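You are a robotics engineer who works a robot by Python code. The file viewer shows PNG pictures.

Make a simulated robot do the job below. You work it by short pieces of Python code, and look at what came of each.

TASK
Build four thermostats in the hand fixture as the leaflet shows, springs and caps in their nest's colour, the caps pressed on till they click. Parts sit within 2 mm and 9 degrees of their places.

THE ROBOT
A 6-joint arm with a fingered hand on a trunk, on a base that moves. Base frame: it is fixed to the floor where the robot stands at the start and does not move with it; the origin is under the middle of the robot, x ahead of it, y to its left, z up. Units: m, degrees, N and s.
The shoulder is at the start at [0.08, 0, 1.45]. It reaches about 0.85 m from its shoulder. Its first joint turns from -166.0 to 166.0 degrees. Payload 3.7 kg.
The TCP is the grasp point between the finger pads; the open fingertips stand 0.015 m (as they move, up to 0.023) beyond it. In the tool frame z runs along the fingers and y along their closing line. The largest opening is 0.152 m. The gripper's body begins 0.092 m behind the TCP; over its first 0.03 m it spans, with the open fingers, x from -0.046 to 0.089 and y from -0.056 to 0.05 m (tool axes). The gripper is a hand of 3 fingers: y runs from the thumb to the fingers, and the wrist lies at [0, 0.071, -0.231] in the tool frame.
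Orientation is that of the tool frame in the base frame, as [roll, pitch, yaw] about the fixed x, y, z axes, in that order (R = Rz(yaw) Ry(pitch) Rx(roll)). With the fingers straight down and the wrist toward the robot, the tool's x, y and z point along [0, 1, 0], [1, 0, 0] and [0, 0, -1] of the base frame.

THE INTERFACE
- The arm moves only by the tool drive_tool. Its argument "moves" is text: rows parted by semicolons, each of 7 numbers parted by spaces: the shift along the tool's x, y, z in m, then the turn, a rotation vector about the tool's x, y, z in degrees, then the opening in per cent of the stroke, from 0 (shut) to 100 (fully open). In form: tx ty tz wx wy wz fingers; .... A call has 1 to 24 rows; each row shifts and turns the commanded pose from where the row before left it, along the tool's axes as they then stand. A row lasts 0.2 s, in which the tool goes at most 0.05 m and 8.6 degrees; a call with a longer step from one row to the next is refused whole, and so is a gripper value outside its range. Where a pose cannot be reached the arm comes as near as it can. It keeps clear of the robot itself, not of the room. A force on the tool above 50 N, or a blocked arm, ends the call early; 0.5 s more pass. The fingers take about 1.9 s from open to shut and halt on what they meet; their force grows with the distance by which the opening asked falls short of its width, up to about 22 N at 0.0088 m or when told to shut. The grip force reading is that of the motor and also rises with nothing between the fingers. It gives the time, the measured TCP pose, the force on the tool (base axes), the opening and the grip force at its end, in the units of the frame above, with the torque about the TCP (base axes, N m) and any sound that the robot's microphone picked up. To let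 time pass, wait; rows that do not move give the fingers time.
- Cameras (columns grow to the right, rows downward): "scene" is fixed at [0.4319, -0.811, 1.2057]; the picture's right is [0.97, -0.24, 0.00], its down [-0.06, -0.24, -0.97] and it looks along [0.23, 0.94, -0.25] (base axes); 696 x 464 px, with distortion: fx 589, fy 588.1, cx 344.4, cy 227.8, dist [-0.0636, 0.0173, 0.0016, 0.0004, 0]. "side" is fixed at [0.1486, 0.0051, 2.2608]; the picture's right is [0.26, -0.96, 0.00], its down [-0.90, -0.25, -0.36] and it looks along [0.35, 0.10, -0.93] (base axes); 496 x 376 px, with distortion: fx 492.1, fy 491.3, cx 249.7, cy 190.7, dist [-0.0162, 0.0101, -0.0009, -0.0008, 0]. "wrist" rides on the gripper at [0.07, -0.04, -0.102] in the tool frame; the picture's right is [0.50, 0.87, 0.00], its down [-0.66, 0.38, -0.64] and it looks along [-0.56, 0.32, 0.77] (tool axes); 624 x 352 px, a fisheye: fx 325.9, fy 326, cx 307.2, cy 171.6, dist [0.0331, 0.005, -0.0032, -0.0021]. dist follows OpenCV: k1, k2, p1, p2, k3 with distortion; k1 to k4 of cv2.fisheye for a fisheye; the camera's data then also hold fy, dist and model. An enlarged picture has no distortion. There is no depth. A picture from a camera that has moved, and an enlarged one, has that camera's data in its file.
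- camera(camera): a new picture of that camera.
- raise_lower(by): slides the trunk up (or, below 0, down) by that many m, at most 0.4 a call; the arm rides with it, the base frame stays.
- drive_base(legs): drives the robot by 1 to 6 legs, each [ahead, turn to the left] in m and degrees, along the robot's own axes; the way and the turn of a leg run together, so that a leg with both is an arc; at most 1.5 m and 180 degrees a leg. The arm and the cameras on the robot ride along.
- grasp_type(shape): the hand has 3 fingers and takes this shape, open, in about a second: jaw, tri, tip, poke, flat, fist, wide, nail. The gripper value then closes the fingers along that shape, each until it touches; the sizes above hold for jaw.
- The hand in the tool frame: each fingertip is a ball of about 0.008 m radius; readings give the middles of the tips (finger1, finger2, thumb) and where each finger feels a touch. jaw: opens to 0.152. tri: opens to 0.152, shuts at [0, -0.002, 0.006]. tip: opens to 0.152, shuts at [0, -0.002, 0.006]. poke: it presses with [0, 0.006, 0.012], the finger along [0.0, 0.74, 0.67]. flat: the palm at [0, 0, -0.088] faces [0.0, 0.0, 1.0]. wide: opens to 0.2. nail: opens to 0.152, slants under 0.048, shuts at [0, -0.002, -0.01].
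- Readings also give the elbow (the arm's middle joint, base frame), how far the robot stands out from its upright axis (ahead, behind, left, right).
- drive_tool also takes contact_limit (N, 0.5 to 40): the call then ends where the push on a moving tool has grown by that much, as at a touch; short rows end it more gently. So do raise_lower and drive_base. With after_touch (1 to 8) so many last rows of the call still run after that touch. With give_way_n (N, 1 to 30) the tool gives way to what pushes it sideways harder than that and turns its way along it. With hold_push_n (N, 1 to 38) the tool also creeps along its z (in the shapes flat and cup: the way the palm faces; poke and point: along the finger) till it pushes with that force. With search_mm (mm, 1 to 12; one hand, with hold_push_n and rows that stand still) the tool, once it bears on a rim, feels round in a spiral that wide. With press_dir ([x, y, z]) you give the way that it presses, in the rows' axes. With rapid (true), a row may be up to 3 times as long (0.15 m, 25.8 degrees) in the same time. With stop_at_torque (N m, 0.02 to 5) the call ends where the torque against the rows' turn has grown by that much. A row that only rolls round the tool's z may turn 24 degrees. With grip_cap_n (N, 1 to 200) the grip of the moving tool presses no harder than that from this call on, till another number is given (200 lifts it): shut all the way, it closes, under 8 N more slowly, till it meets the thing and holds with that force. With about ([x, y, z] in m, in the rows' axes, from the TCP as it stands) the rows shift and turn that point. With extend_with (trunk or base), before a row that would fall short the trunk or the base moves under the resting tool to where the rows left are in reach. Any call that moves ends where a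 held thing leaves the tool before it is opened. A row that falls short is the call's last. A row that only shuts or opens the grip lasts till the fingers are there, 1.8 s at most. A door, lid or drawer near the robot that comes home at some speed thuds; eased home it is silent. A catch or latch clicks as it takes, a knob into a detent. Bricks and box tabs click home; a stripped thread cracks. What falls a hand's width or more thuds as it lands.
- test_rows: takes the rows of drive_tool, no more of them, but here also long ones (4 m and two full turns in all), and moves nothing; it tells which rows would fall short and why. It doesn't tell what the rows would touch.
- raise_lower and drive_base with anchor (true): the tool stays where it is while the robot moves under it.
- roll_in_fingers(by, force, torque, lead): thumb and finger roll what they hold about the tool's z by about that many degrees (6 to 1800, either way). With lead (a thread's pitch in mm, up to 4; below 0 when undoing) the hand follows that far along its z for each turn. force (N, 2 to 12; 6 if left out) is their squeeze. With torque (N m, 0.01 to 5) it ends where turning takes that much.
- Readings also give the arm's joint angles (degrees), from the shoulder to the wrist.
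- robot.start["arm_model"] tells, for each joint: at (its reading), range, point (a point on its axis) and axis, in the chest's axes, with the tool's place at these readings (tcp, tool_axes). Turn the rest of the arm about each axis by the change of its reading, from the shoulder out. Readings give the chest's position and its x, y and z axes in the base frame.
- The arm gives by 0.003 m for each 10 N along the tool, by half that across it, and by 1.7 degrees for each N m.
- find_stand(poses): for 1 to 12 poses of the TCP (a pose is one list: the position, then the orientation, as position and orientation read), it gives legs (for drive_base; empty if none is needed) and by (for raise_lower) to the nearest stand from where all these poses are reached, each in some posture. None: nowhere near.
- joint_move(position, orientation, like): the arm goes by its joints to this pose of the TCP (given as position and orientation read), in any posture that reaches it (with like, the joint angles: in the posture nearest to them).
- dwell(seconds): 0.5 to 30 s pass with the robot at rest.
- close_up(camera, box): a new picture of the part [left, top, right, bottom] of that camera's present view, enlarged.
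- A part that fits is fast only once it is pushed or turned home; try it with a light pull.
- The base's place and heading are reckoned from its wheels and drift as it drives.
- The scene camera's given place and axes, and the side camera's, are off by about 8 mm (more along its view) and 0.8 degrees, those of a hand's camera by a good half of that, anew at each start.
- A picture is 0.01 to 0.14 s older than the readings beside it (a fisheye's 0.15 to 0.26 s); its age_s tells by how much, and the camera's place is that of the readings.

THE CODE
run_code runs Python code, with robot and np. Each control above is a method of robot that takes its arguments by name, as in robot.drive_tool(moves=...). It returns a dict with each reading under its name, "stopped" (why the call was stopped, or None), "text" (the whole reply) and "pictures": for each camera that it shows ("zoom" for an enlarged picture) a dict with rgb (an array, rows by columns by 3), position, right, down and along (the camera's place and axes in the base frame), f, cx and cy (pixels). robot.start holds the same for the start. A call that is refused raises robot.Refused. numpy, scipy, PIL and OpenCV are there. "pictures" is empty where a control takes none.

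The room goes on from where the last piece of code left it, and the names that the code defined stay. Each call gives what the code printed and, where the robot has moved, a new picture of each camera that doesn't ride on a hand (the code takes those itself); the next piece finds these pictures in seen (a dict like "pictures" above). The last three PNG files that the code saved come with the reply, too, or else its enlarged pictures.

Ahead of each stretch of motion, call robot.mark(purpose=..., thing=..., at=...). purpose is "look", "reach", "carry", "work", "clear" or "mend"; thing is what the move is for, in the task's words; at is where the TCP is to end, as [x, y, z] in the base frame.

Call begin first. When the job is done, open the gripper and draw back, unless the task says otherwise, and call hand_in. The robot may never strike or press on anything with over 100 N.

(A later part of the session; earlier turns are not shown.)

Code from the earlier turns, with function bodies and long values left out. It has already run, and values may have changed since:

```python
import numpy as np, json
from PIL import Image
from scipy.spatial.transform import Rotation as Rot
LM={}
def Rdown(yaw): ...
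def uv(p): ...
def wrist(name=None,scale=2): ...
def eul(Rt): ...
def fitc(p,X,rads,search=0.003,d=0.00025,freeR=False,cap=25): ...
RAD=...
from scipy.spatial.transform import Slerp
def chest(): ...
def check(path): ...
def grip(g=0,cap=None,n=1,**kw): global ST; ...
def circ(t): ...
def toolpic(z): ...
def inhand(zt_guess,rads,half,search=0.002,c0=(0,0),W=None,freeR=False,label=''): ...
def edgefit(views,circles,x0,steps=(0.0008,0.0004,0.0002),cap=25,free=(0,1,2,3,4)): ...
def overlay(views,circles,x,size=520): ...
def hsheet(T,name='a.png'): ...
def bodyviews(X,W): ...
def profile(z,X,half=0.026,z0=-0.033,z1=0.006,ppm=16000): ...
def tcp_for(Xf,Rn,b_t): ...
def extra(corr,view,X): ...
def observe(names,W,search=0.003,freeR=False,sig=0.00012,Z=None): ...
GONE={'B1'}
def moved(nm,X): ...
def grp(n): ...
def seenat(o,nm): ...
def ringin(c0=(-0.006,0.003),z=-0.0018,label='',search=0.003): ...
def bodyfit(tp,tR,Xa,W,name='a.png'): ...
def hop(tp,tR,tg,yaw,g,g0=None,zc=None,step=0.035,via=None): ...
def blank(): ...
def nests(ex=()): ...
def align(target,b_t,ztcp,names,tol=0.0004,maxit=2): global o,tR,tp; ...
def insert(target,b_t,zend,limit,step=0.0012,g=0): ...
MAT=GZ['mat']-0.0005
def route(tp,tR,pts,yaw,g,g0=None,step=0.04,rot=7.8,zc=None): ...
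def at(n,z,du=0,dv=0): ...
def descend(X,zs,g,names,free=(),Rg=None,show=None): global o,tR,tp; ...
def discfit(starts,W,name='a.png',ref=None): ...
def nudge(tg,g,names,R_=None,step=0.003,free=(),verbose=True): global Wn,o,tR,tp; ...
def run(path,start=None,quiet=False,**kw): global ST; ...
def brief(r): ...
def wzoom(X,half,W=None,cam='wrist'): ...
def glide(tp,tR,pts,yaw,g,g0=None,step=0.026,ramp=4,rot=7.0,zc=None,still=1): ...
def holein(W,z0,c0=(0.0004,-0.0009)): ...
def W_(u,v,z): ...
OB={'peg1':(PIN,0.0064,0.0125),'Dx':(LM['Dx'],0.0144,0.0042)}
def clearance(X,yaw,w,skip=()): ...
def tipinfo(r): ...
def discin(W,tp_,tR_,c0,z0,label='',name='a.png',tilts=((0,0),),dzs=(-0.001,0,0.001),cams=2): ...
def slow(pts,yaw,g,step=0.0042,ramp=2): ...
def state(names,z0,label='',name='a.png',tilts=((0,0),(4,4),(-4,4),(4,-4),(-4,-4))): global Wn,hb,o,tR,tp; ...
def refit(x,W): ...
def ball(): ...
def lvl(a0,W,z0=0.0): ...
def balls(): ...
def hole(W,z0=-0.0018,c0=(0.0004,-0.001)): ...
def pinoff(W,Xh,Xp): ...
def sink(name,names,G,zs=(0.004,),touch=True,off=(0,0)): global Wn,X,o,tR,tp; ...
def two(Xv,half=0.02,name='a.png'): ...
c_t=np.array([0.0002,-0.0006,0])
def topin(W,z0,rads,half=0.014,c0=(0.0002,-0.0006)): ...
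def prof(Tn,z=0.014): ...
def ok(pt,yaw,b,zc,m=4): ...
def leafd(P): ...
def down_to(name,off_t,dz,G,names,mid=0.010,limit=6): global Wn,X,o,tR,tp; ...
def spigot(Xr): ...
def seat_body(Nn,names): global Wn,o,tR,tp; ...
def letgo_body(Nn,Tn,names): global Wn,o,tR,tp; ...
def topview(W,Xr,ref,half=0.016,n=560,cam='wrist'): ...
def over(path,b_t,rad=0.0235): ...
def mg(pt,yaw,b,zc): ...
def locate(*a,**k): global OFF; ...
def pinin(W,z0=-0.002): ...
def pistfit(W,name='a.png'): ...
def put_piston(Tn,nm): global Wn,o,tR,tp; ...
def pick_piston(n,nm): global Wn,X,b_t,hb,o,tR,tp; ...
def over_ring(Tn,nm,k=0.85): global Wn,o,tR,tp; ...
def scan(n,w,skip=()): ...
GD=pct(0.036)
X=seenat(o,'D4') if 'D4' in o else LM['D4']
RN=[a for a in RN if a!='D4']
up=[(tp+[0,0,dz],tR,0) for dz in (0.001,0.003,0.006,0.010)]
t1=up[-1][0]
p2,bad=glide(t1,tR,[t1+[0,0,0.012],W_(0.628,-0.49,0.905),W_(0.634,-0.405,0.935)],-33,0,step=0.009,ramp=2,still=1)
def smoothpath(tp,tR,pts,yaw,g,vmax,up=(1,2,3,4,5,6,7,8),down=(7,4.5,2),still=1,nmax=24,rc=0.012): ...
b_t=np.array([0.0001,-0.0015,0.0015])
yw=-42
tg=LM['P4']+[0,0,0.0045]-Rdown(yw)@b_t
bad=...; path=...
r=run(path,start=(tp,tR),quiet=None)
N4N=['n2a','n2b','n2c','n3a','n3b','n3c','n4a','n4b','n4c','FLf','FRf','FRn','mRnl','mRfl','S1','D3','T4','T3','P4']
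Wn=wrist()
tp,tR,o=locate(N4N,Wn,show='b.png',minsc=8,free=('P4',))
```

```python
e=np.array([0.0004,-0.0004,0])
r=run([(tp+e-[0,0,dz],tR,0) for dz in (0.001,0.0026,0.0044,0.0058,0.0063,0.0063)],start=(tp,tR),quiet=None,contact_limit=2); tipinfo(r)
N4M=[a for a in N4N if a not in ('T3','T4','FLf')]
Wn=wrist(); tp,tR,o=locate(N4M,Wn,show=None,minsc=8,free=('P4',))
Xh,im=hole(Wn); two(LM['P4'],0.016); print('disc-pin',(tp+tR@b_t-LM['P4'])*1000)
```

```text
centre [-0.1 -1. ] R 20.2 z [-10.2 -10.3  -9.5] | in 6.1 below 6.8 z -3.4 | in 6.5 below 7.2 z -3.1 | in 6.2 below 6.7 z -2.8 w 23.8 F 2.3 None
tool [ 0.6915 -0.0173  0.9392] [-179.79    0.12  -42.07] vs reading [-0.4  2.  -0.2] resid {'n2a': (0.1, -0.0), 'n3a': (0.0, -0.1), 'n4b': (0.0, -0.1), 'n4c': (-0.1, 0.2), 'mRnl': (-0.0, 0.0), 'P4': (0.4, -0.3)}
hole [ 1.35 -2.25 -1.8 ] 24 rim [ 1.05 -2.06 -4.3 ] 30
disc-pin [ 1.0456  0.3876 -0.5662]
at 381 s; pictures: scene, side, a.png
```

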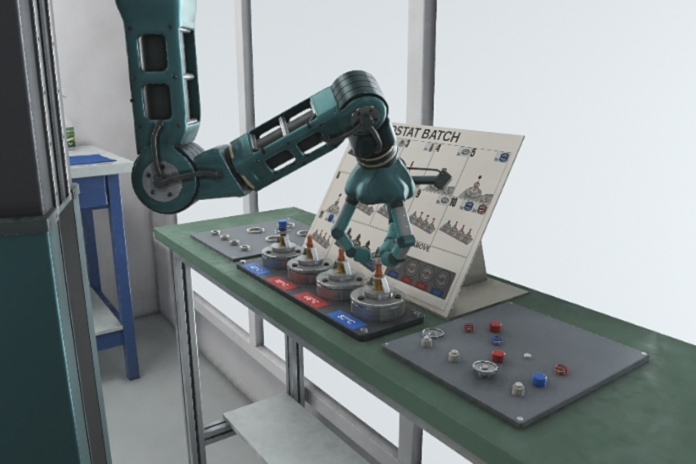

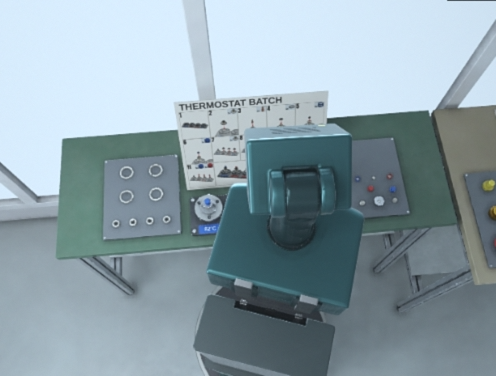

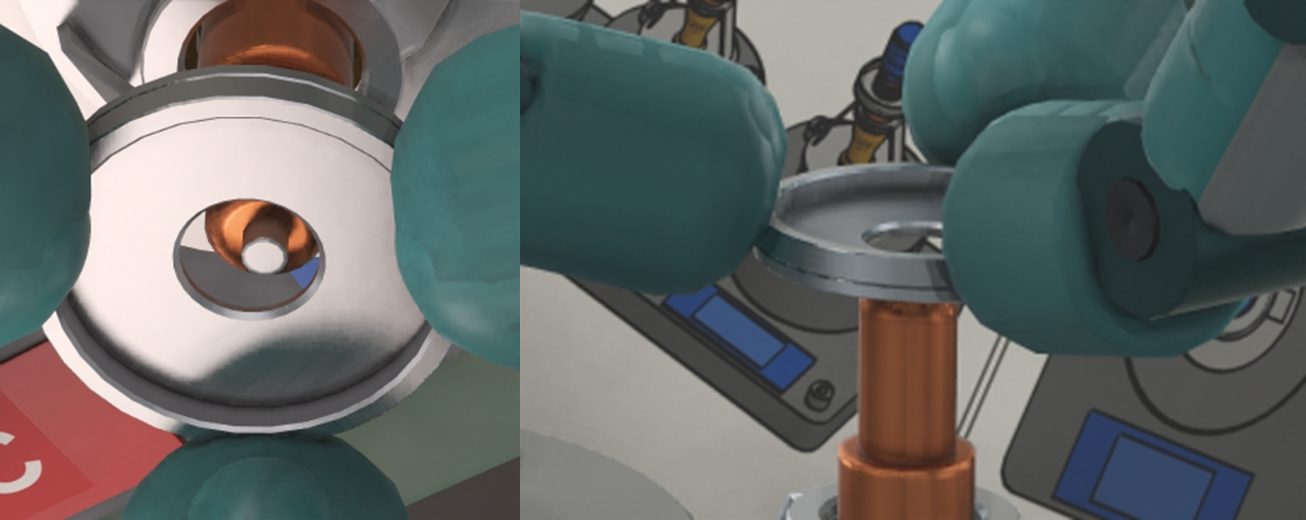

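```python
e=np.array([-0.0008,-0.0007,0]); D_=tp[2]-(LM['T4'][2]+0.0073)
r=run([(tp+e-[0,0,dz],tR,0) for dz in (0.0004,0.001,0.002,0.0033,0.005,0.0072,0.0095,0.0118,0.014,D_-0.0012,D_,D_)],start=(tp,tR),quiet=None,contact_limit=2); tipinfo(r); print(r['contact_force'])
N4M=[a for a in N4M if a!='P4']
Wn=wrist(); tp,tR,o=locate(N4M,Wn,show=None,minsc=8)
Xh,im=hole(Wn); two(LM['T4']+[0,0,0.012],0.02); print('disc-ring',(tp+tR@b_t-LM['T4'])*1000)
```

```text
centre [-0.1 -1. ] R 20.2 z [-10.2 -10.3  -9.5] | in 6.8 below 6.7 z -3.5 | in 6.9 below 7.5 z -2.8 | in 5.3 below 6.8 z -2.7 w 23.8 F 1.7 None
[0.1, 0.7, 0.3]
tool [ 0.6902 -0.0189  0.9216] [-179.71    0.08  -42.13] vs reading [-1.1  3.3 -0.4] resid {'n3a': (0.1, -0.0), 'n3c': (-0.1, 0.0), 'n4b': (0.0, 0.0), 'mRnl': (-0.0, -0.0)}
hole [ 0.82 -2.21 -1.8 ] 18 rim [ 0.77 -2.18 -4.3 ] 30
disc-ring [-0.2699 -1.2655  5.1786]
at 384 s; pictures: scene, side, a.png
```

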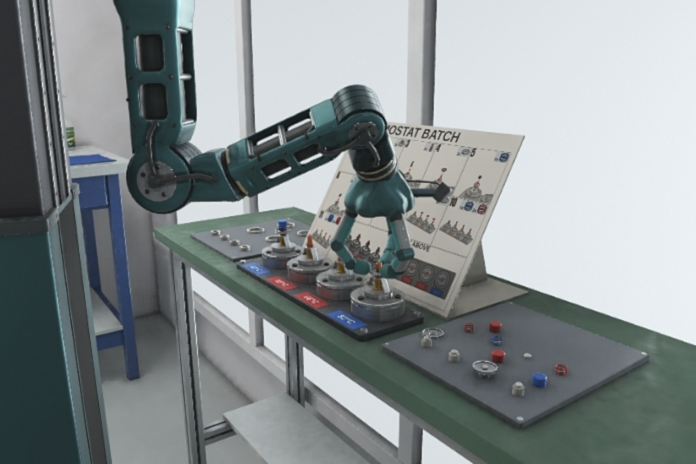

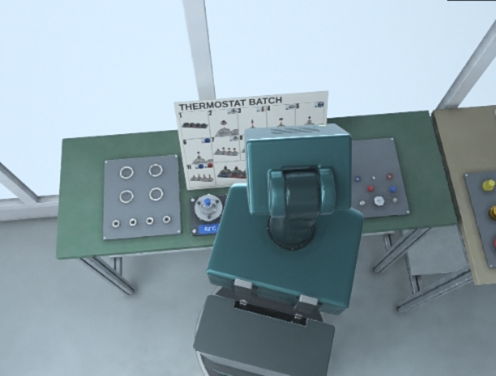

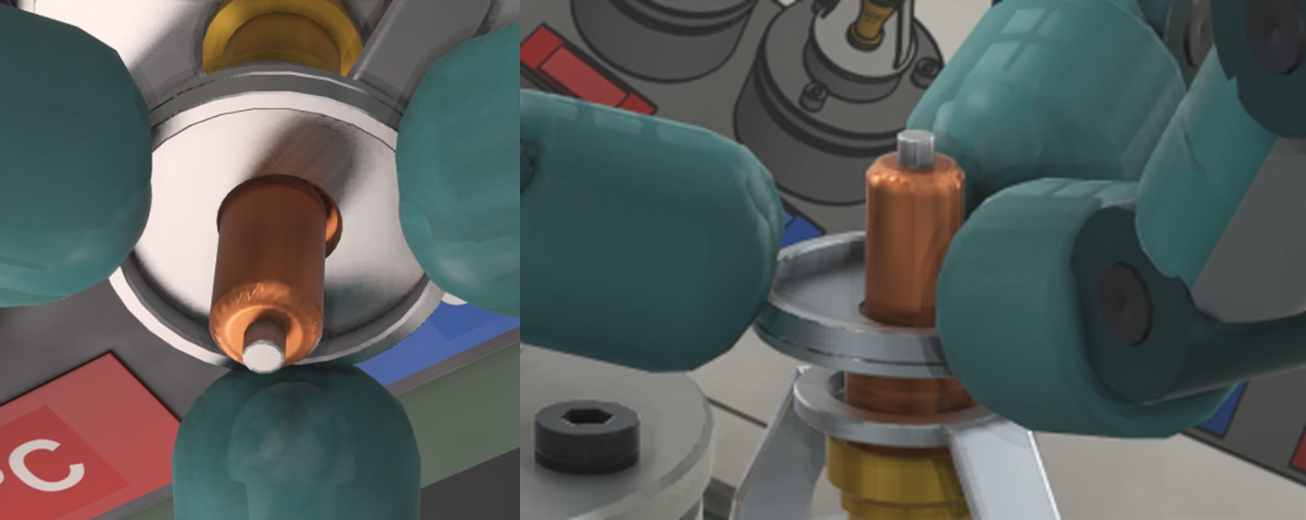

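```python
def leave_and_reach(Tn,n,yw,G,hover,thing,shift=(0,0,0),Gopen=None,via=None,zc_=0.955,ztar=0.0):
    global tp,tR,o,Wn,X
    t1=tp+np.array(shift); Gopen=Gopen or G
    tg=np.r_[(LM[n]-Rdown(yw)@c_t)[:2],MAT+hover]
    top=np.r_[t1[:2],zc_]
    u1,v1,_=uv(t1); u2,v2,_=uv(tg)
    via=via or ([W_(u1+(u2-u1)*0.15,min(v1-0.04,-0.30),zc_)] if v2<-0.40 else [W_(u1+(u2-u1)*0.15,-0.30,zc_-0.003)])
    pts=[top]+via+[np.r_[tg[:2],tg[2]+0.022],tg]
    path,bad=smoothpath(t1,tR,pts,yw,G,30,up=(4,9,13,16,20,25),down=(22,14,9,5,2),still=2,rc=0.014)
    print('margin',min(mg(p_,eul(R_)[2],*chest())[0] for p_,R_,g_ in path),over(path,np.zeros(3),rad=0.05),'leaf %.3f'%min(leafd(p_+R_@q) for p_,R_,_ in path for q in ([0,-0.065,-0.02],[0.07,-0.04,-0.102])))
    print([np.round((p_-t1)*1000).tolist() for p_,_,_ in path[:5]])
    return t1,path,bad,tg
t1,path,bad,tg=leave_and_reach('T4','D3',-75,GD,0.019,'disc',shift=(0,0.0006,0.0003))
print([round(eul(R_)[2]) for _,R_,_ in path]); blank()
```

```text
rows 18 L 283 vmax 29.4 []
margin 12 [('body4', 11), ('pist4', -13)] leaf 0.055
[[0.0, 0.0, 4.0], [0.0, 0.0, 13.0], [0.0, -0.0, 25.0], [3.0, -11.0, 33.0], [9.0, -30.0, 33.0]]
[-42, -42, -42, -44, -47, -50, -54, -58, -62, -67, -71, -74, -75, -75, -75, -75, -75, -75]
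at 384 s; pictures: a.png
```

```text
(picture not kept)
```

```python
def go(t1,path,n,thing,what,Gopen,zgrip,nopen=2):
    global tp,tR,o,Wn,X
    robot.mark(purpose='clear',thing=what,at=[float(x) for x in t1])
    r=run([(t1,tR,Gopen)]*nopen,start=(tp,tR),quiet=None); tipinfo(r)
    robot.mark(purpose='reach',thing=thing,at=[float(x) for x in np.r_[LM[n][:2],zgrip]])
    r=run(path,start=(t1,tR),quiet=None); print(r['contact_force'],r['orientation'])
    Wn=wrist(); tp,tR,o=locate(RN+['Dx'],Wn,show='a.png',minsc=8,free=(n,))
    X=seenat(o,n) if n in o else LM[n]; print('part in tool',tR.T@(X-tp)*1000,n in o,'over mat',(tp[2]-MAT)*1000)
assert not bad
GONE.discard('Dx')
go(t1,path,'D3','disc','disc in nest 4',GD,MAT+0.0076)
Image.fromarray(prof('T4')).save('b.png'); two(X,0.04,'c.png')
```

```text
centre [-0.3  0.1] R 26.8 z [ -9.7 -10.1 -10.4] w 35.9 F 0.1 None
[-0.1, -0.3, -0.6] [179.8, 0.3, -75.2]
tool [ 0.752  -0.2344  0.8783] [179.93  -0.08 -75.07] vs reading [-0.4  4.   2.9] resid {'D3': (-0.8, 0.7), 'mRnl': (-0.1, 0.1), 'FRf': (-0.1, 0.1), 'FRn': (0.1, -0.1), 'n4b': (-0.0, 0.1), 'Dx': (0.1, -0.4)}
part in tool [-0.0394 -0.2505  8.0596] True over mat 20.229994116870653
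at 389 s; pictures: scene, side, a.png, b.png, c.png
```

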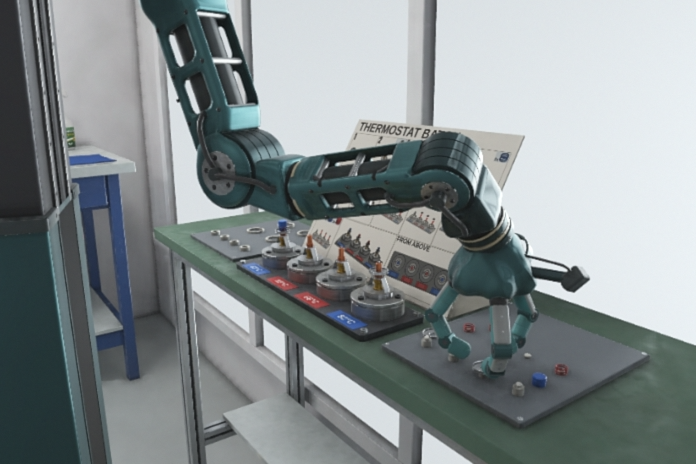

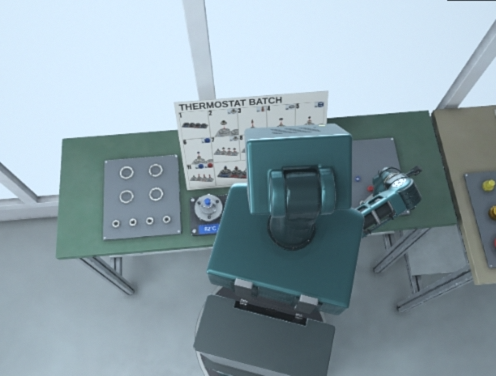

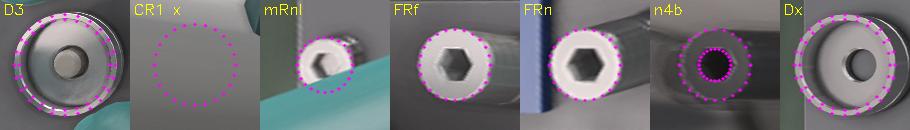

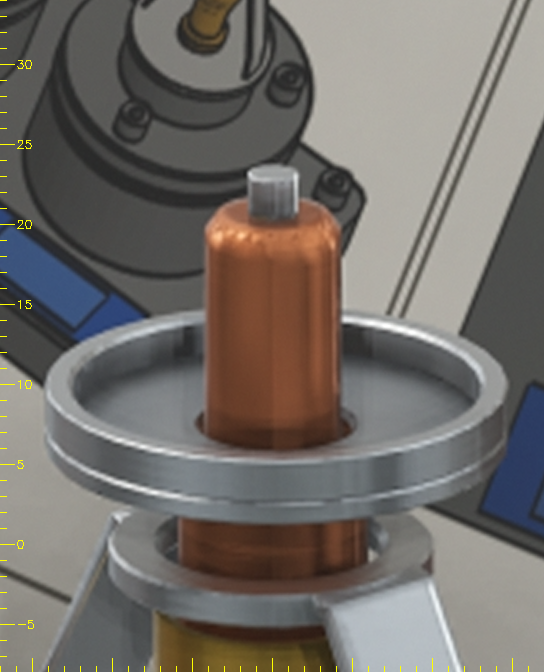

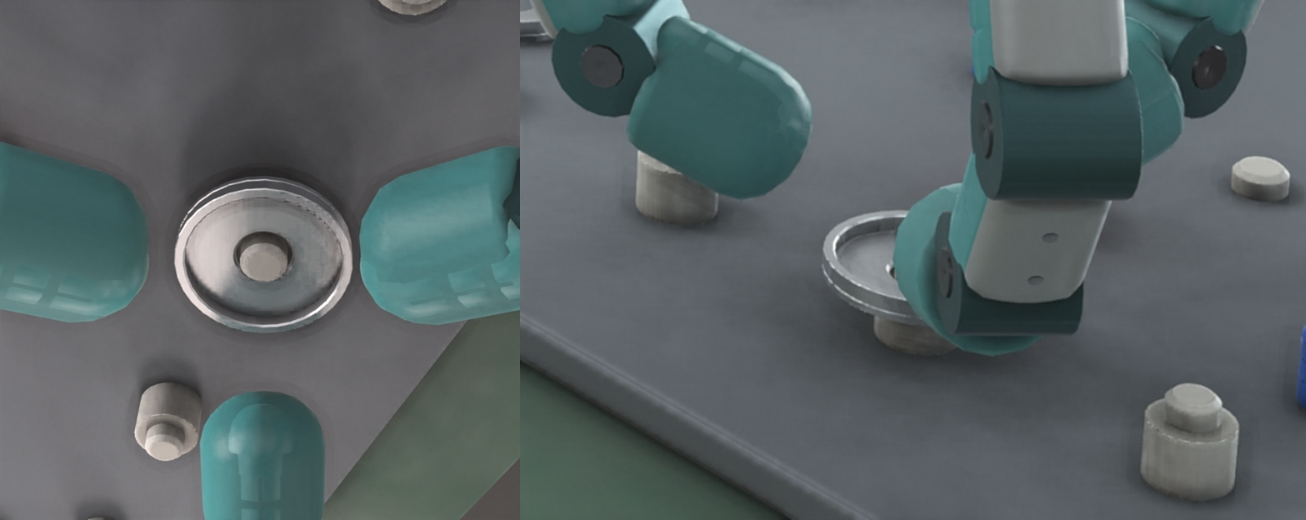

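```python
RAD['G']=[(0.0039,-0.0008,0),(0.0031,0,0)]
for k,v in (('G1',OB['peg1'][0]),('G2',OB['peg2'][0]),('G4',LM['D4'])): LM[k]=np.r_[v[:2],MAT+0.0125]
Wn=wrist(); tp,tR,o=locate(RN+['Dx','G1','G2','G4'],Wn,show='a.png',minsc=8,free=('G1','G2','G4'))
X=seenat(o,'D3'); print('part in tool',tR.T@(X-tp)*1000,'over mat',(tp[2]-MAT)*1000)
Xf,sc,dr=fitc(o['D3'][0],X,RAD['D'],search=0.001,freeR=True); print(dr*1000, 'depth change mm', -dr/0.0135*110)
```

```text
tool [ 0.7525 -0.2347  0.8778] [179.8    0.13 -74.98] vs reading [0.1 3.7 2.4] resid {'D3': (-0.0, 0.0), 'mRnl': (0.1, -0.1), 'FRf': (0.0, 0.0), 'FRn': (0.0, -0.1), 'n4b': (-0.0, 0.3), 'Dx': (0.4, -0.9), 'G1': (-0.2, 0.3), 'G2': (0.0, 0.1), 'G4': (0.2, -0.5)}
part in tool [ 0.5017 -0.4664  7.5313] over mat 19.704005505140177
0.20000000000000043 depth change mm -1.629629629629633
at 389 s; pictures: a.png
```

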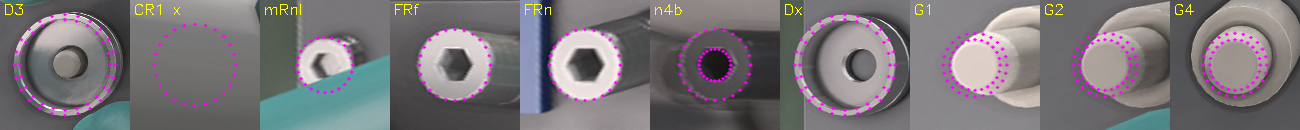

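```python
def sink_disc(n,yw,ztcp,names):
    global tp,tR,o,Wn,X
    tg=np.r_[(X-tR@c_t)[:2],ztcp]; e=(tg-tp); e[:2]*=0.7 if np.hypot(*e[:2])>0.0005 else 0; print(e*1000)
    r=run([(tp+e*[f,f,g_],tR,GD) for f,g_ in ((0.8,0.15),(1,0.4),(1,0.7),(1,0.92),(1,1),(1,1))],start=(tp,tR),contact_limit=3); tipinfo(r); print(r['orientation'])
    Wn=wrist(); tp,tR,o=locate(names,Wn,show=None,minsc=8)
    X=seenat(o,n) if n in o else LM[n]; print('disc in tool',tR.T@(X-tp)*1000,'over mat',(tp[2]-MAT)*1000); two(X,0.03)
RG=RN+['Dx','G1','G2','G4']
sink_disc('D3',-75,MAT+0.008,RG)
```

```text
[ -0.     -0.    -11.704]
t: 390.8 | contact_force: [0.0, -0.2, 1.2] | grip_width: 0.0359 | grip_force: 0.0 | fingertips: [[0.0231, 0.0133, -0.0097], [-0.0238, 0.0131, -0.0101], [-0.0002, -0.0267, -0.0104]]
centre [-0.3  0.1] R 26.8 z [ -9.7 -10.1 -10.4] w 35.9 F 0.0 None
[179.9, 0.2, -75.2]
tool [ 0.7522 -0.2346  0.8667] [179.83   0.17 -75.05] vs reading [1.1 3.6 1.4] resid {'D3': (-0.2, 0.3), 'mRnl': (0.2, -0.1), 'mRnr': (0.0, 0.0), 'FRf': (-0.0, -0.1), 'FRn': (0.1, -0.0), 'n4b': (0.1, 0.1), 'Dx': (0.3, -1.0), 'G1': (-0.2, 0.2), 'G2': (-0.1, 0.1), 'G4': (-0.2, -0.2)}
disc in tool [ 0.3769 -0.4824 -3.561 ] over mat 8.61157989380057
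at 391 s; pictures: scene, side, a.png
```

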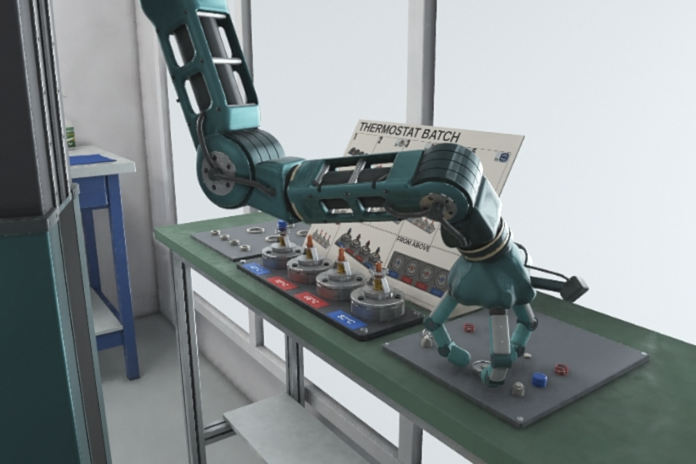

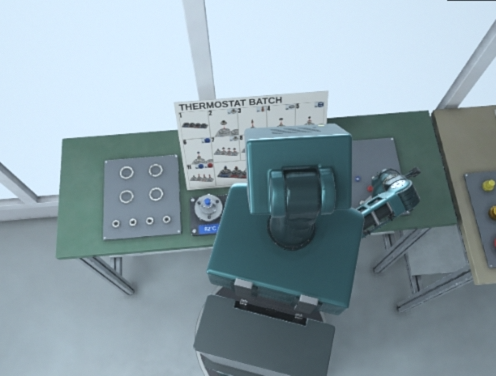

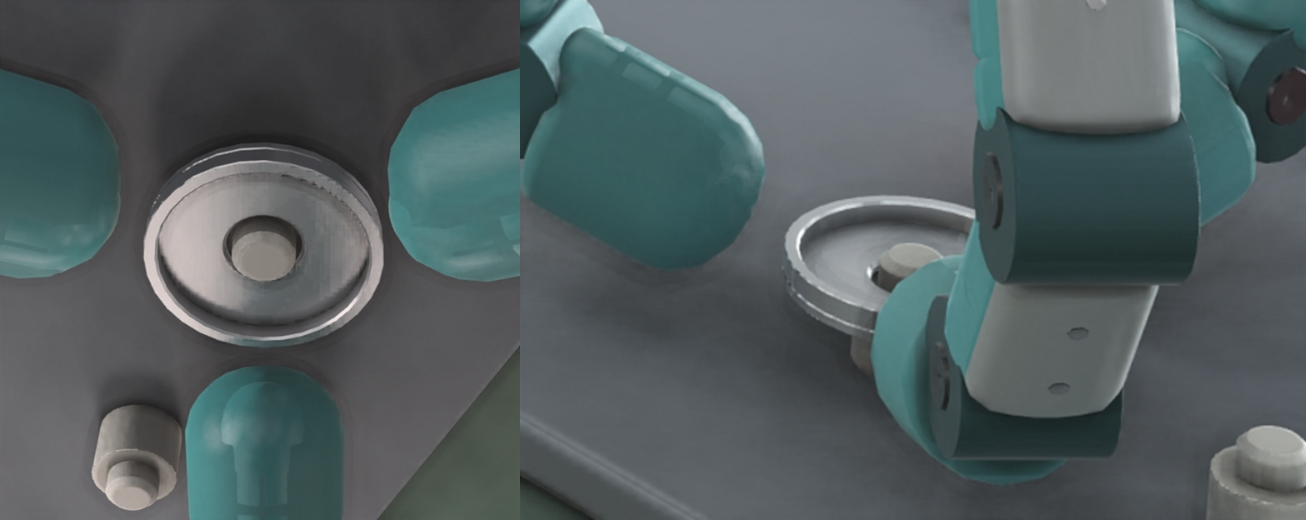

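```python
r=run([(tp-[0,0,0.0007],tR,GD)],start=(tp,tR),quiet=None)
r=grip(0,cap=2,n=2); tipinfo(r)
RD=[a for a in RG if a!='D3']
Wn=wrist(); tp,tR,o=locate(RD,Wn,show=None,minsc=8,verbose=False); print((tp[2]-MAT)*1000)
Xh,im=hole(Wn); two(LM['D3'],0.03)
```

```text
t: 392.5 | contact_force: [-0.3, -0.9, 1.6] | mean force: [-0.37, -0.1, 0.4] | grip_width: 0.0258 | grip_force: 2.5 | fingertips: [[0.0177, 0.0096, -0.0095], [-0.0177, 0.0108, -0.0102], [-0.0002, -0.0219, -0.0102]] | touch: [[0.0133, 0.0068, -0.0058], [-0.0118, 0.007, -0.0063], -]
centre [-0.4 -1. ] R 20.9 z [ -9.5 -10.2 -10.2] | in 5.2 below 3.7 z -5.8 | in 7.0 below 3.9 z -6.3 | none w 25.8 F 2.5 None
7.300168915953975
hole [ 0.01 -0.5  -1.8 ] 21 rim [-0.18 -0.54 -4.3 ] 34
at 393 s; pictures: scene, side, a.png
```

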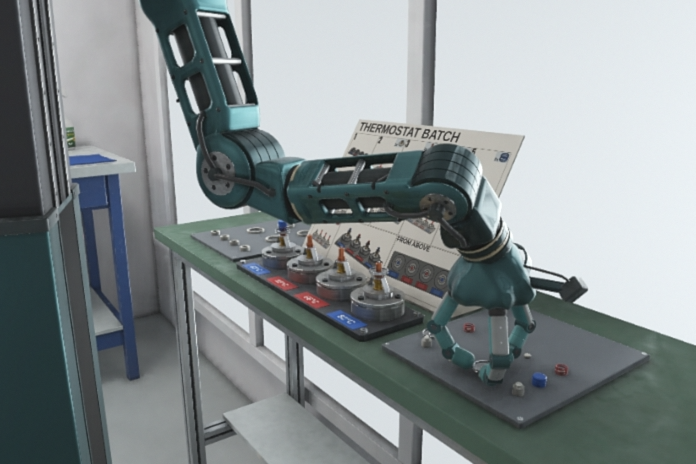

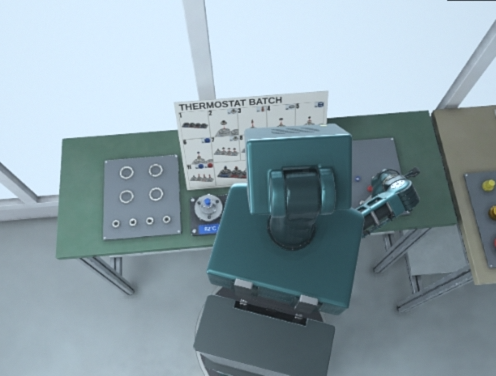

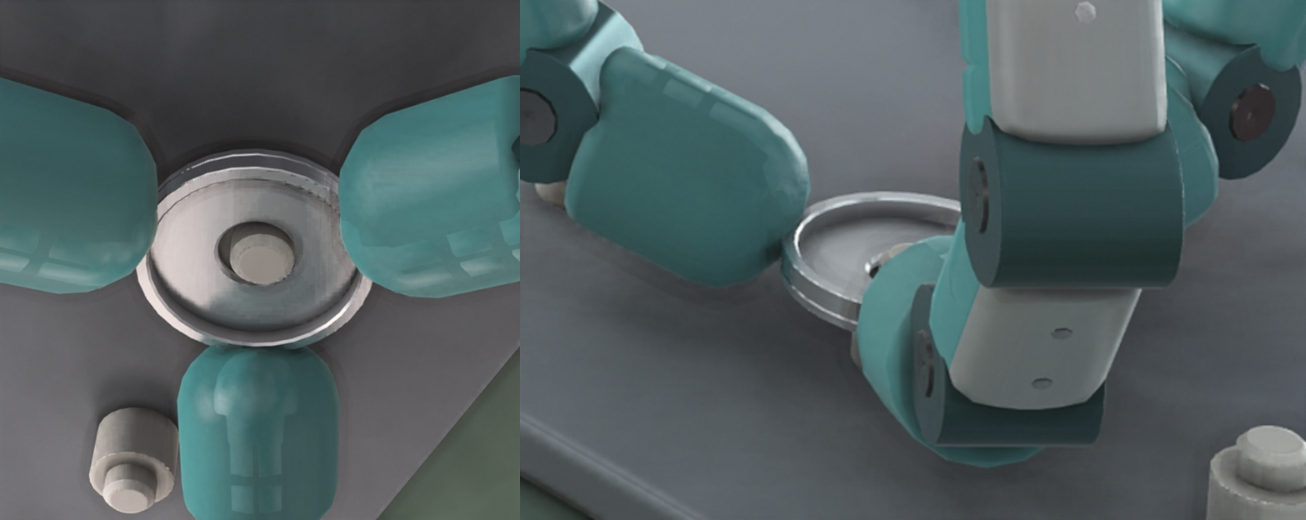

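```python
r=grip(0,n=2); tipinfo(r)
if all(t not in (None,'-') and not isinstance(t,str) for t in r['touch']):
    robot.mark(purpose='carry',thing='disc to nest 3',at=[float(x) for x in LM['T3']+[0,0,0.0073]])
    r=run([(tp+[0,0,dz],tR,0) for dz in (0.0006,0.0015,0.0026,0.0037,0.0045,0.0048,0.0048)],start=(tp,tR),quiet=None); tipinfo(r); print(r['contact_force'])
Wn=wrist(); tp,tR,o=locate(RD,Wn,show=None,minsc=8,verbose=False); print((tp[2]-MAT)*1000)
Xh,im=hole(Wn); two(LM['D3'],0.03)
```

```text
t: 393.0 | contact_force: [0.7, -0.2, 0.8] | mean force: [-0.54, -0.74, 0.64] | grip_width: 0.0265 | grip_force: 2.2 | fingertips: [[0.0177, 0.0096, -0.0095], [-0.0177, 0.0108, -0.0102], [-0.0005, -0.0217, -0.0112]] | touch: [[0.0119, 0.0079, -0.0061], [-0.0116, 0.0058, -0.0062], -]
centre [-0.4 -0.8] R 20.9 z [ -9.5 -10.2 -11.2] | in 6.0 below 3.4 z -6.1 | in 7.9 below 4.0 z -6.2 | none w 26.5 F 2.2 None
7.233726001468432
hole [ 0.   -0.53 -1.8 ] 23 rim [-0.15 -0.58 -4.3 ] 35
at 393 s; pictures: scene, side, a.png
```

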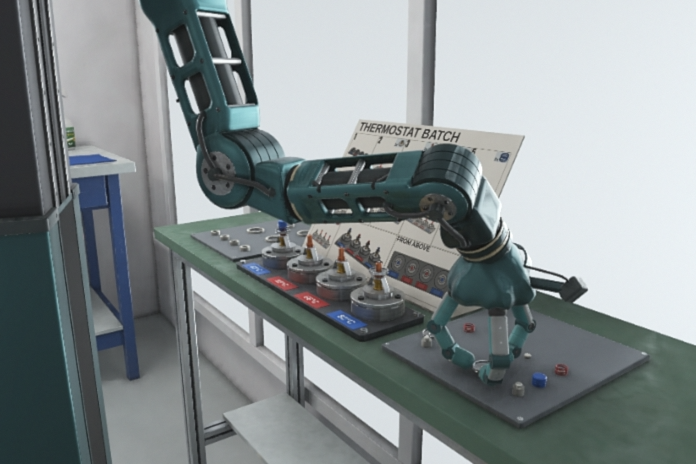

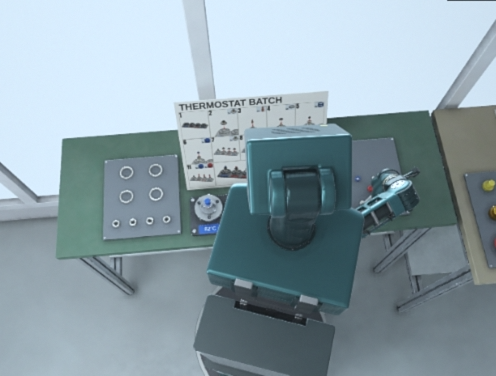

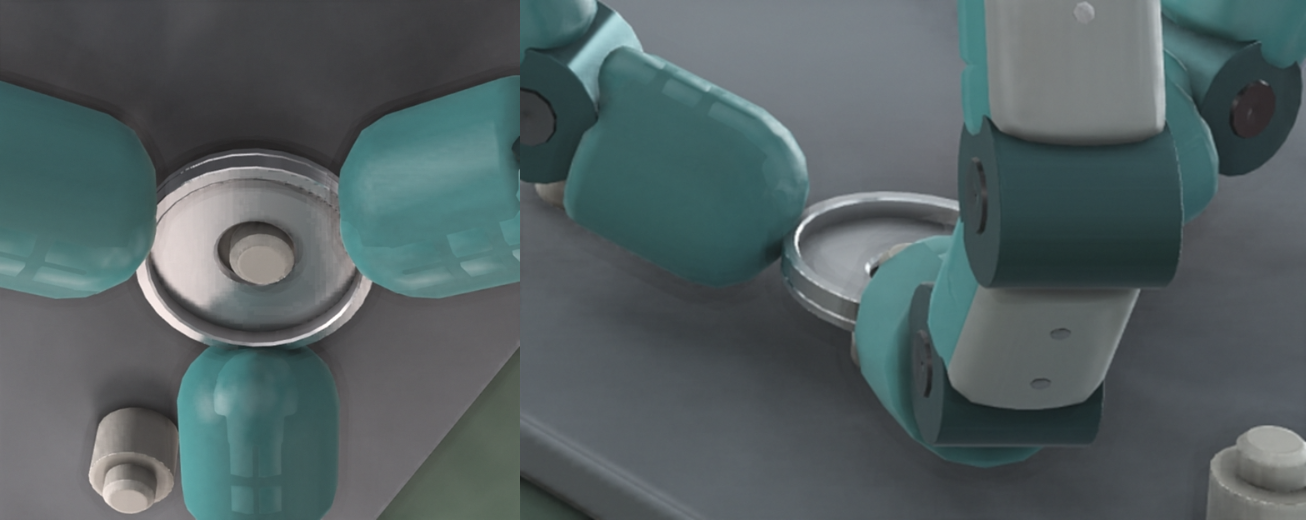

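```python
e=tR@np.array([0,0.0008,0])
r=run([(tp+e+[0,0,0.0003],tR,0)]*3,start=(tp,tR),quiet=None); tipinfo(r); print(r['contact_force'])
Wn=wrist(); tp,tR,o=locate(RD,Wn,show=None,minsc=8,verbose=False); print((tp[2]-MAT)*1000)
Xh,im=hole(Wn); two(LM['D3'],0.03)
```

```text
centre [ 0.4 -1.3] R 20.4 z [ -9.5  -9.8 -11.2] | in 7.0 below 4.5 z -5.0 | in 6.5 below 4.2 z -5.6 | in 7.7 below 5.0 z -6.2 w 26.1 F 2.1 None
[-0.1, -0.1, 1.7]
7.577243935507516
hole [ 0.35 -1.5  -1.8 ] 22 rim [ 0.07 -1.31 -4.3 ] 34
at 394 s; pictures: scene, side, a.png
```

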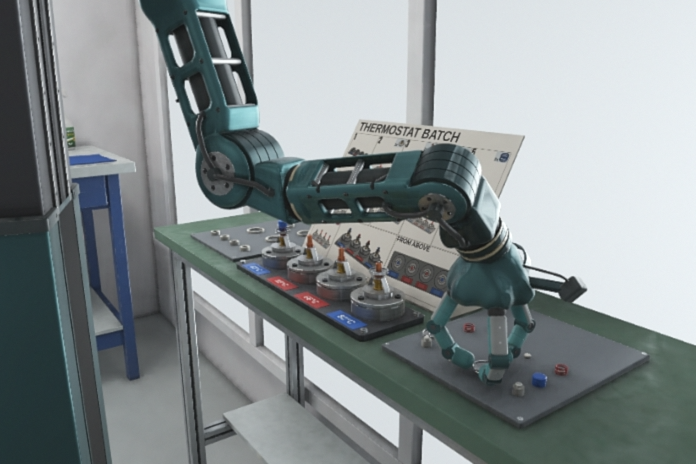

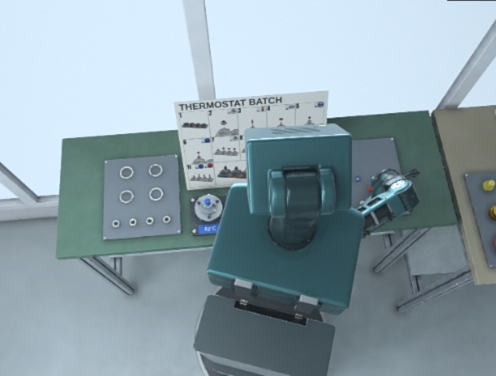

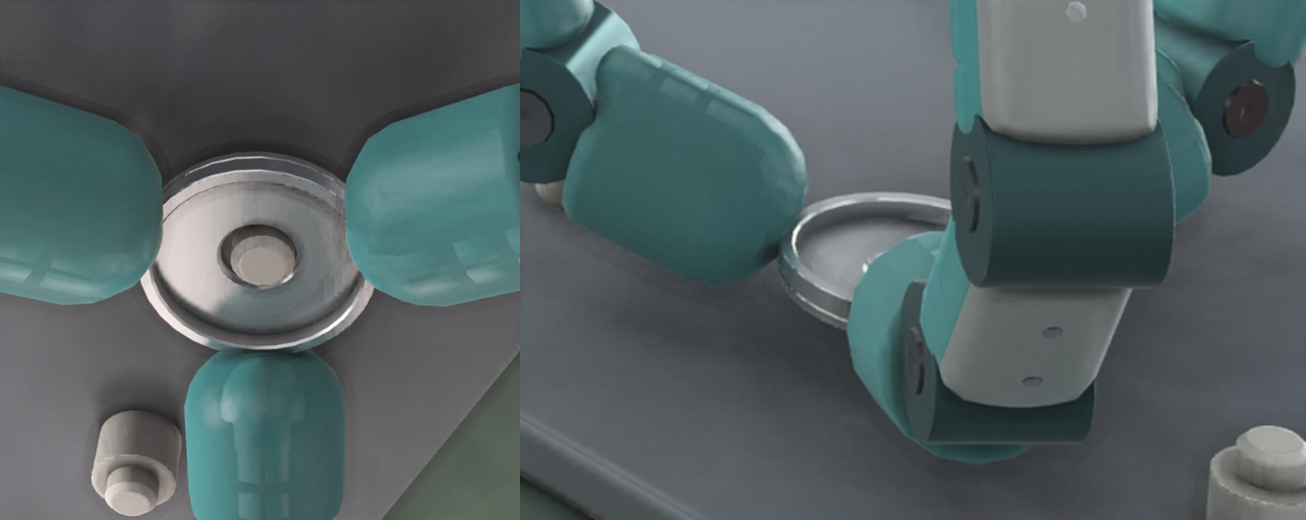

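```python
robot.mark(purpose='carry',thing='disc to nest 3',at=[float(x) for x in LM['T3']+[0,0,0.0073]])
r=run([(tp+[0,0,dz],tR,0) for dz in (0.0006,0.0014,0.0024,0.0034,0.0042,0.0045,0.0045)],start=(tp,tR),quiet=None); tipinfo(r); print(r['contact_force'])
Wn=wrist(); tp,tR,o=locate(RD,Wn,show=None,minsc=8,verbose=False); print((tp[2]-MAT)*1000)
Xh,im=hole(Wn); two(LM['D3'],0.03)
```

```text
centre [ 0.  -1.2] R 20.2 z [ -9.7 -11.3 -10.5] | in 5.3 below 7.5 z -2.2 | in 5.8 below 8.2 z -3.1 | in 6.2 below 6.0 z -4.5 w 24.7 F 1.9 None
[-0.1, 0.0, 0.2]
11.851200373447224
hole [ 1.03 -2.03 -1.8 ] 22 rim [ 1.02 -2.15 -4.3 ] 29
at 396 s; pictures: scene, side, a.png
```

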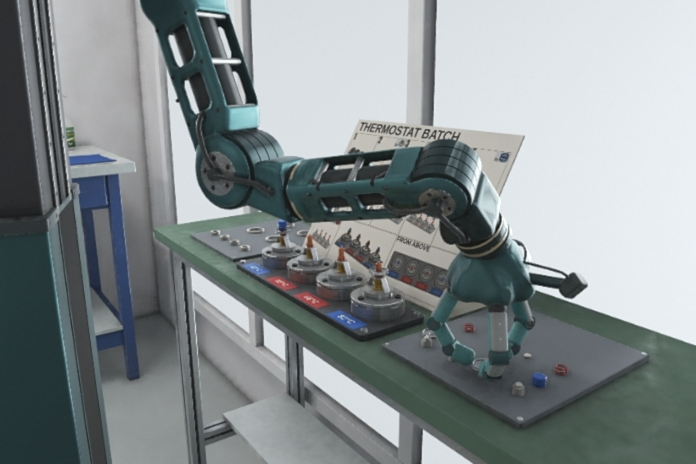

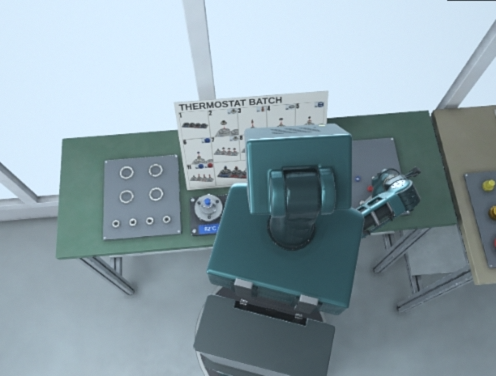

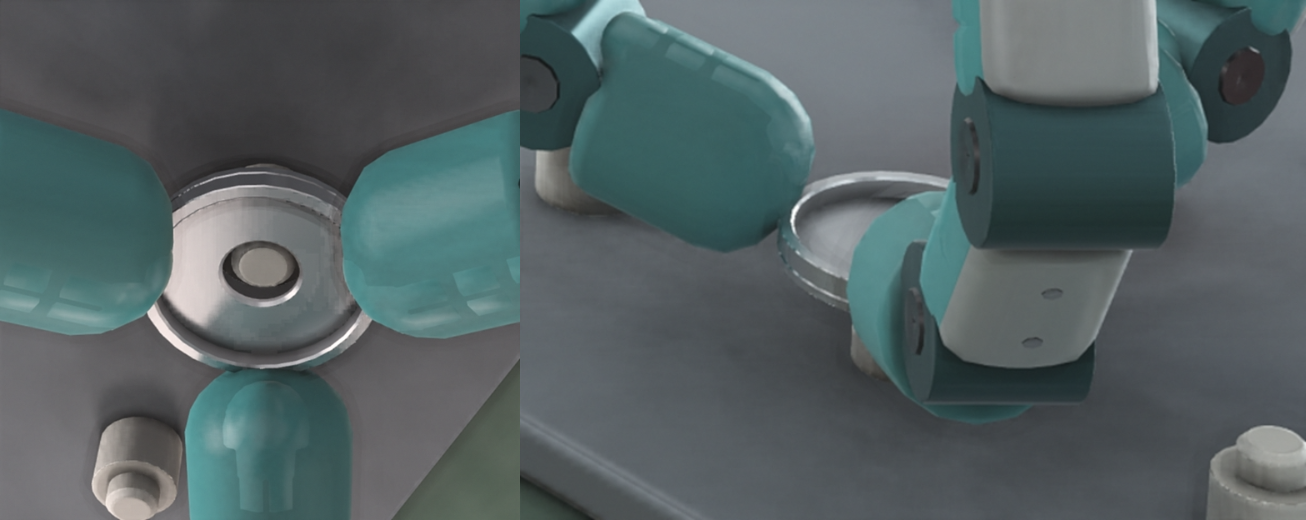

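```python
GONE.add('D3'); OB['peg3']=(LM['D3'],0.0064,0.0125); OB.pop('D3'); RN=[a for a in RN if a!='D3']; LM['G3']=np.r_[LM['D3'][:2],MAT+0.0125]; RG=RN+['Dx','G1','G2','G3','G4']
path,bad=smoothpath(tp,tR,[tp+[0,0,0.02],W_(0.627,-0.445,0.905),W_(0.636,-0.340,0.944)],-60,0,10,still=0)
assert not bad and len(path)<=24
r=run(path,start=(tp,tR),quiet=None); tipinfo(r)
Wn=wrist(); tp,tR,o=locate(RG,Wn,show=None,minsc=8)
Xh,im=hole(Wn); two(tp,0.03)
```

```text
rows 24 L 171 vmax 9.5 []
centre [ 0.9 -1.7] R 19.7 z [ -9.7 -10.5 -10.5] | in 4.9 below 6.5 z -3.2 | in 3.3 below 7.0 z -3.5 | in 6.4 below 7.2 z -3.3 w 23.7 F 2.0 None
tool [ 0.7154 -0.0979  0.9421] [-179.95   -0.37  -60.34] vs reading [ 0.   1.9 -0.4] resid {'FRf': (-0.1, 0.0), 'n4a': (0.1, -0.1), 'n4c': (0.0, 0.1), 'Dx': (0.1, -0.0), 'G1': (-0.1, -0.0)}
hole [ 1.58 -2.16 -1.8 ] 24 rim [ 1.68 -2.21 -4.3 ] 28
at 401 s; pictures: scene, side, a.png
```

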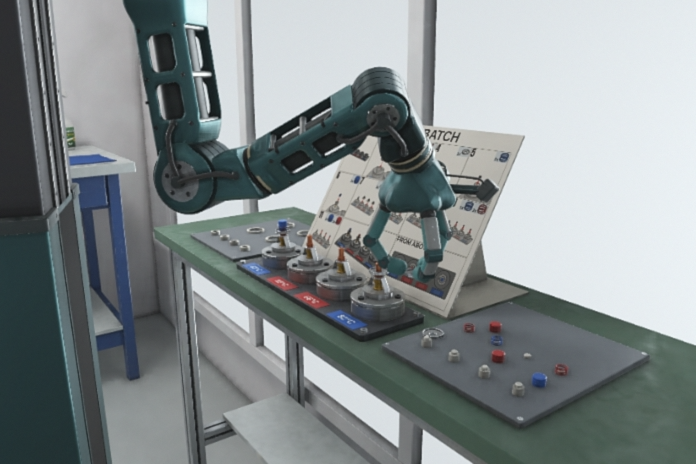

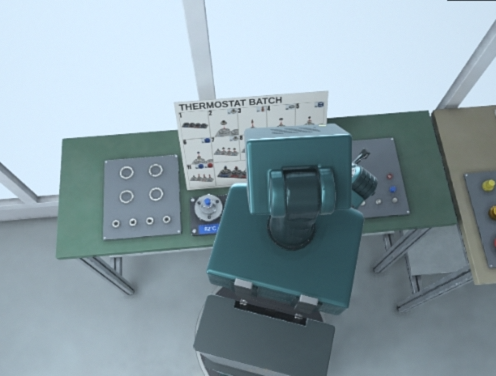

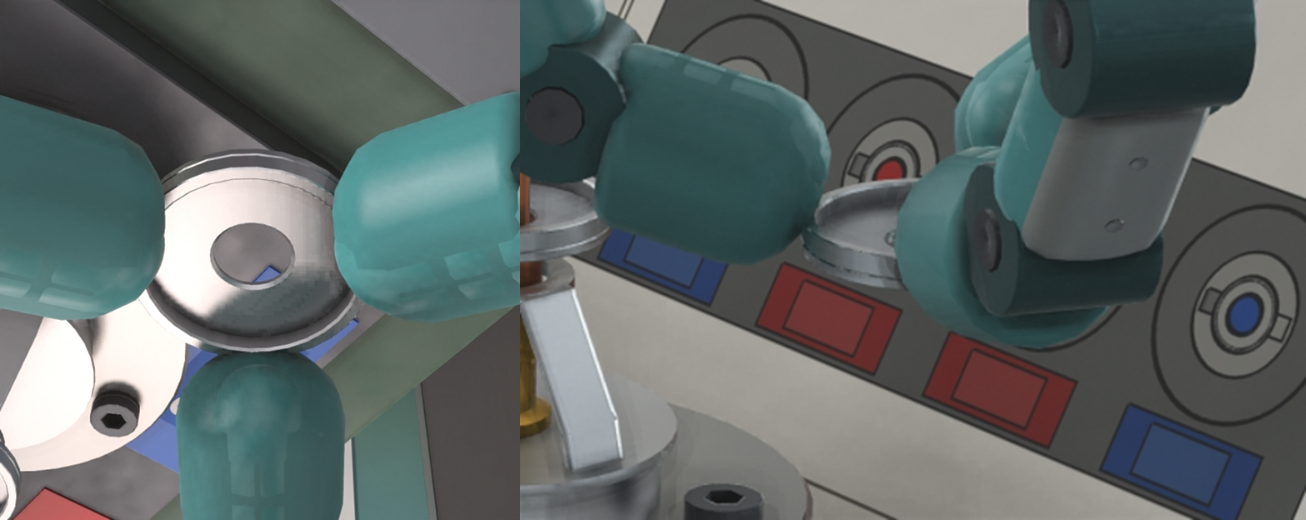

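```python
b_t=np.array([0.0004,-0.0014,0.0015]); yw=-38
tg=LM['P3']+[0,0,0.0042]-Rdown(yw)@b_t
path,bad=smoothpath(tp,tR,[W_(0.639,-0.305,0.951),W_(0.641,-0.235,0.951),np.r_[tg[:2],0.947]+[0.002,-0.006,0],tg],yw,0,10,up=(2,4,6,8),down=(7,5,3,1.5))
print(min(mg(p_,eul(R_)[2],*chest())[0] for p_,R_,g_ in path))
assert not bad and len(path)<=24
r=run(path,start=(tp,tR),quiet=None); tipinfo(r)
N3N=['n1a','n1b','n1c','n2a','n2b','n2c','n3a','n3b','n3c','n4a','n4b','n4c','FRf','FRn','mRnl','mLnr','H4','H3','P3']
Wn=wrist(); tp,tR,o=locate(N3N,Wn,show='b.png',minsc=8,free=('P3',))
Xh,im=hole(Wn); two(LM['P3'],0.02); print('disc-pin',(tp+tR@b_t-LM['P3'])*1000)
```

```text
rows 24 L 181 vmax 9.7 []
12
centre [ 0.5 -1.5] R 20.0 z [ -9.7  -9.7 -10.5] | in 5.0 below 7.3 z -2.4 | in 5.0 below 6.9 z -2.8 | in 5.9 below 7.3 z -3.2 w 23.7 F 1.8 None
tool [0.6559 0.0713 0.9458] [-179.89    0.22  -37.92] vs reading [-1.3  2.  -0.5] resid {'n2a': (0.0, 0.0), 'n3b': (-0.0, -0.0), 'n3c': (-0.0, -0.0), 'n4a': (-0.1, 0.0), 'n4c': (0.1, 0.0), 'FRn': (0.1, 0.1), 'mRnl': (-0.0, -0.1)}
hole [ 1.55 -2.31 -1.8 ] 22 rim [ 1.71 -2.22 -4.3 ] 28
disc-pin [-1.0652  0.0508  5.9879]
at 406 s; pictures: scene, side, b.png, a.png
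```

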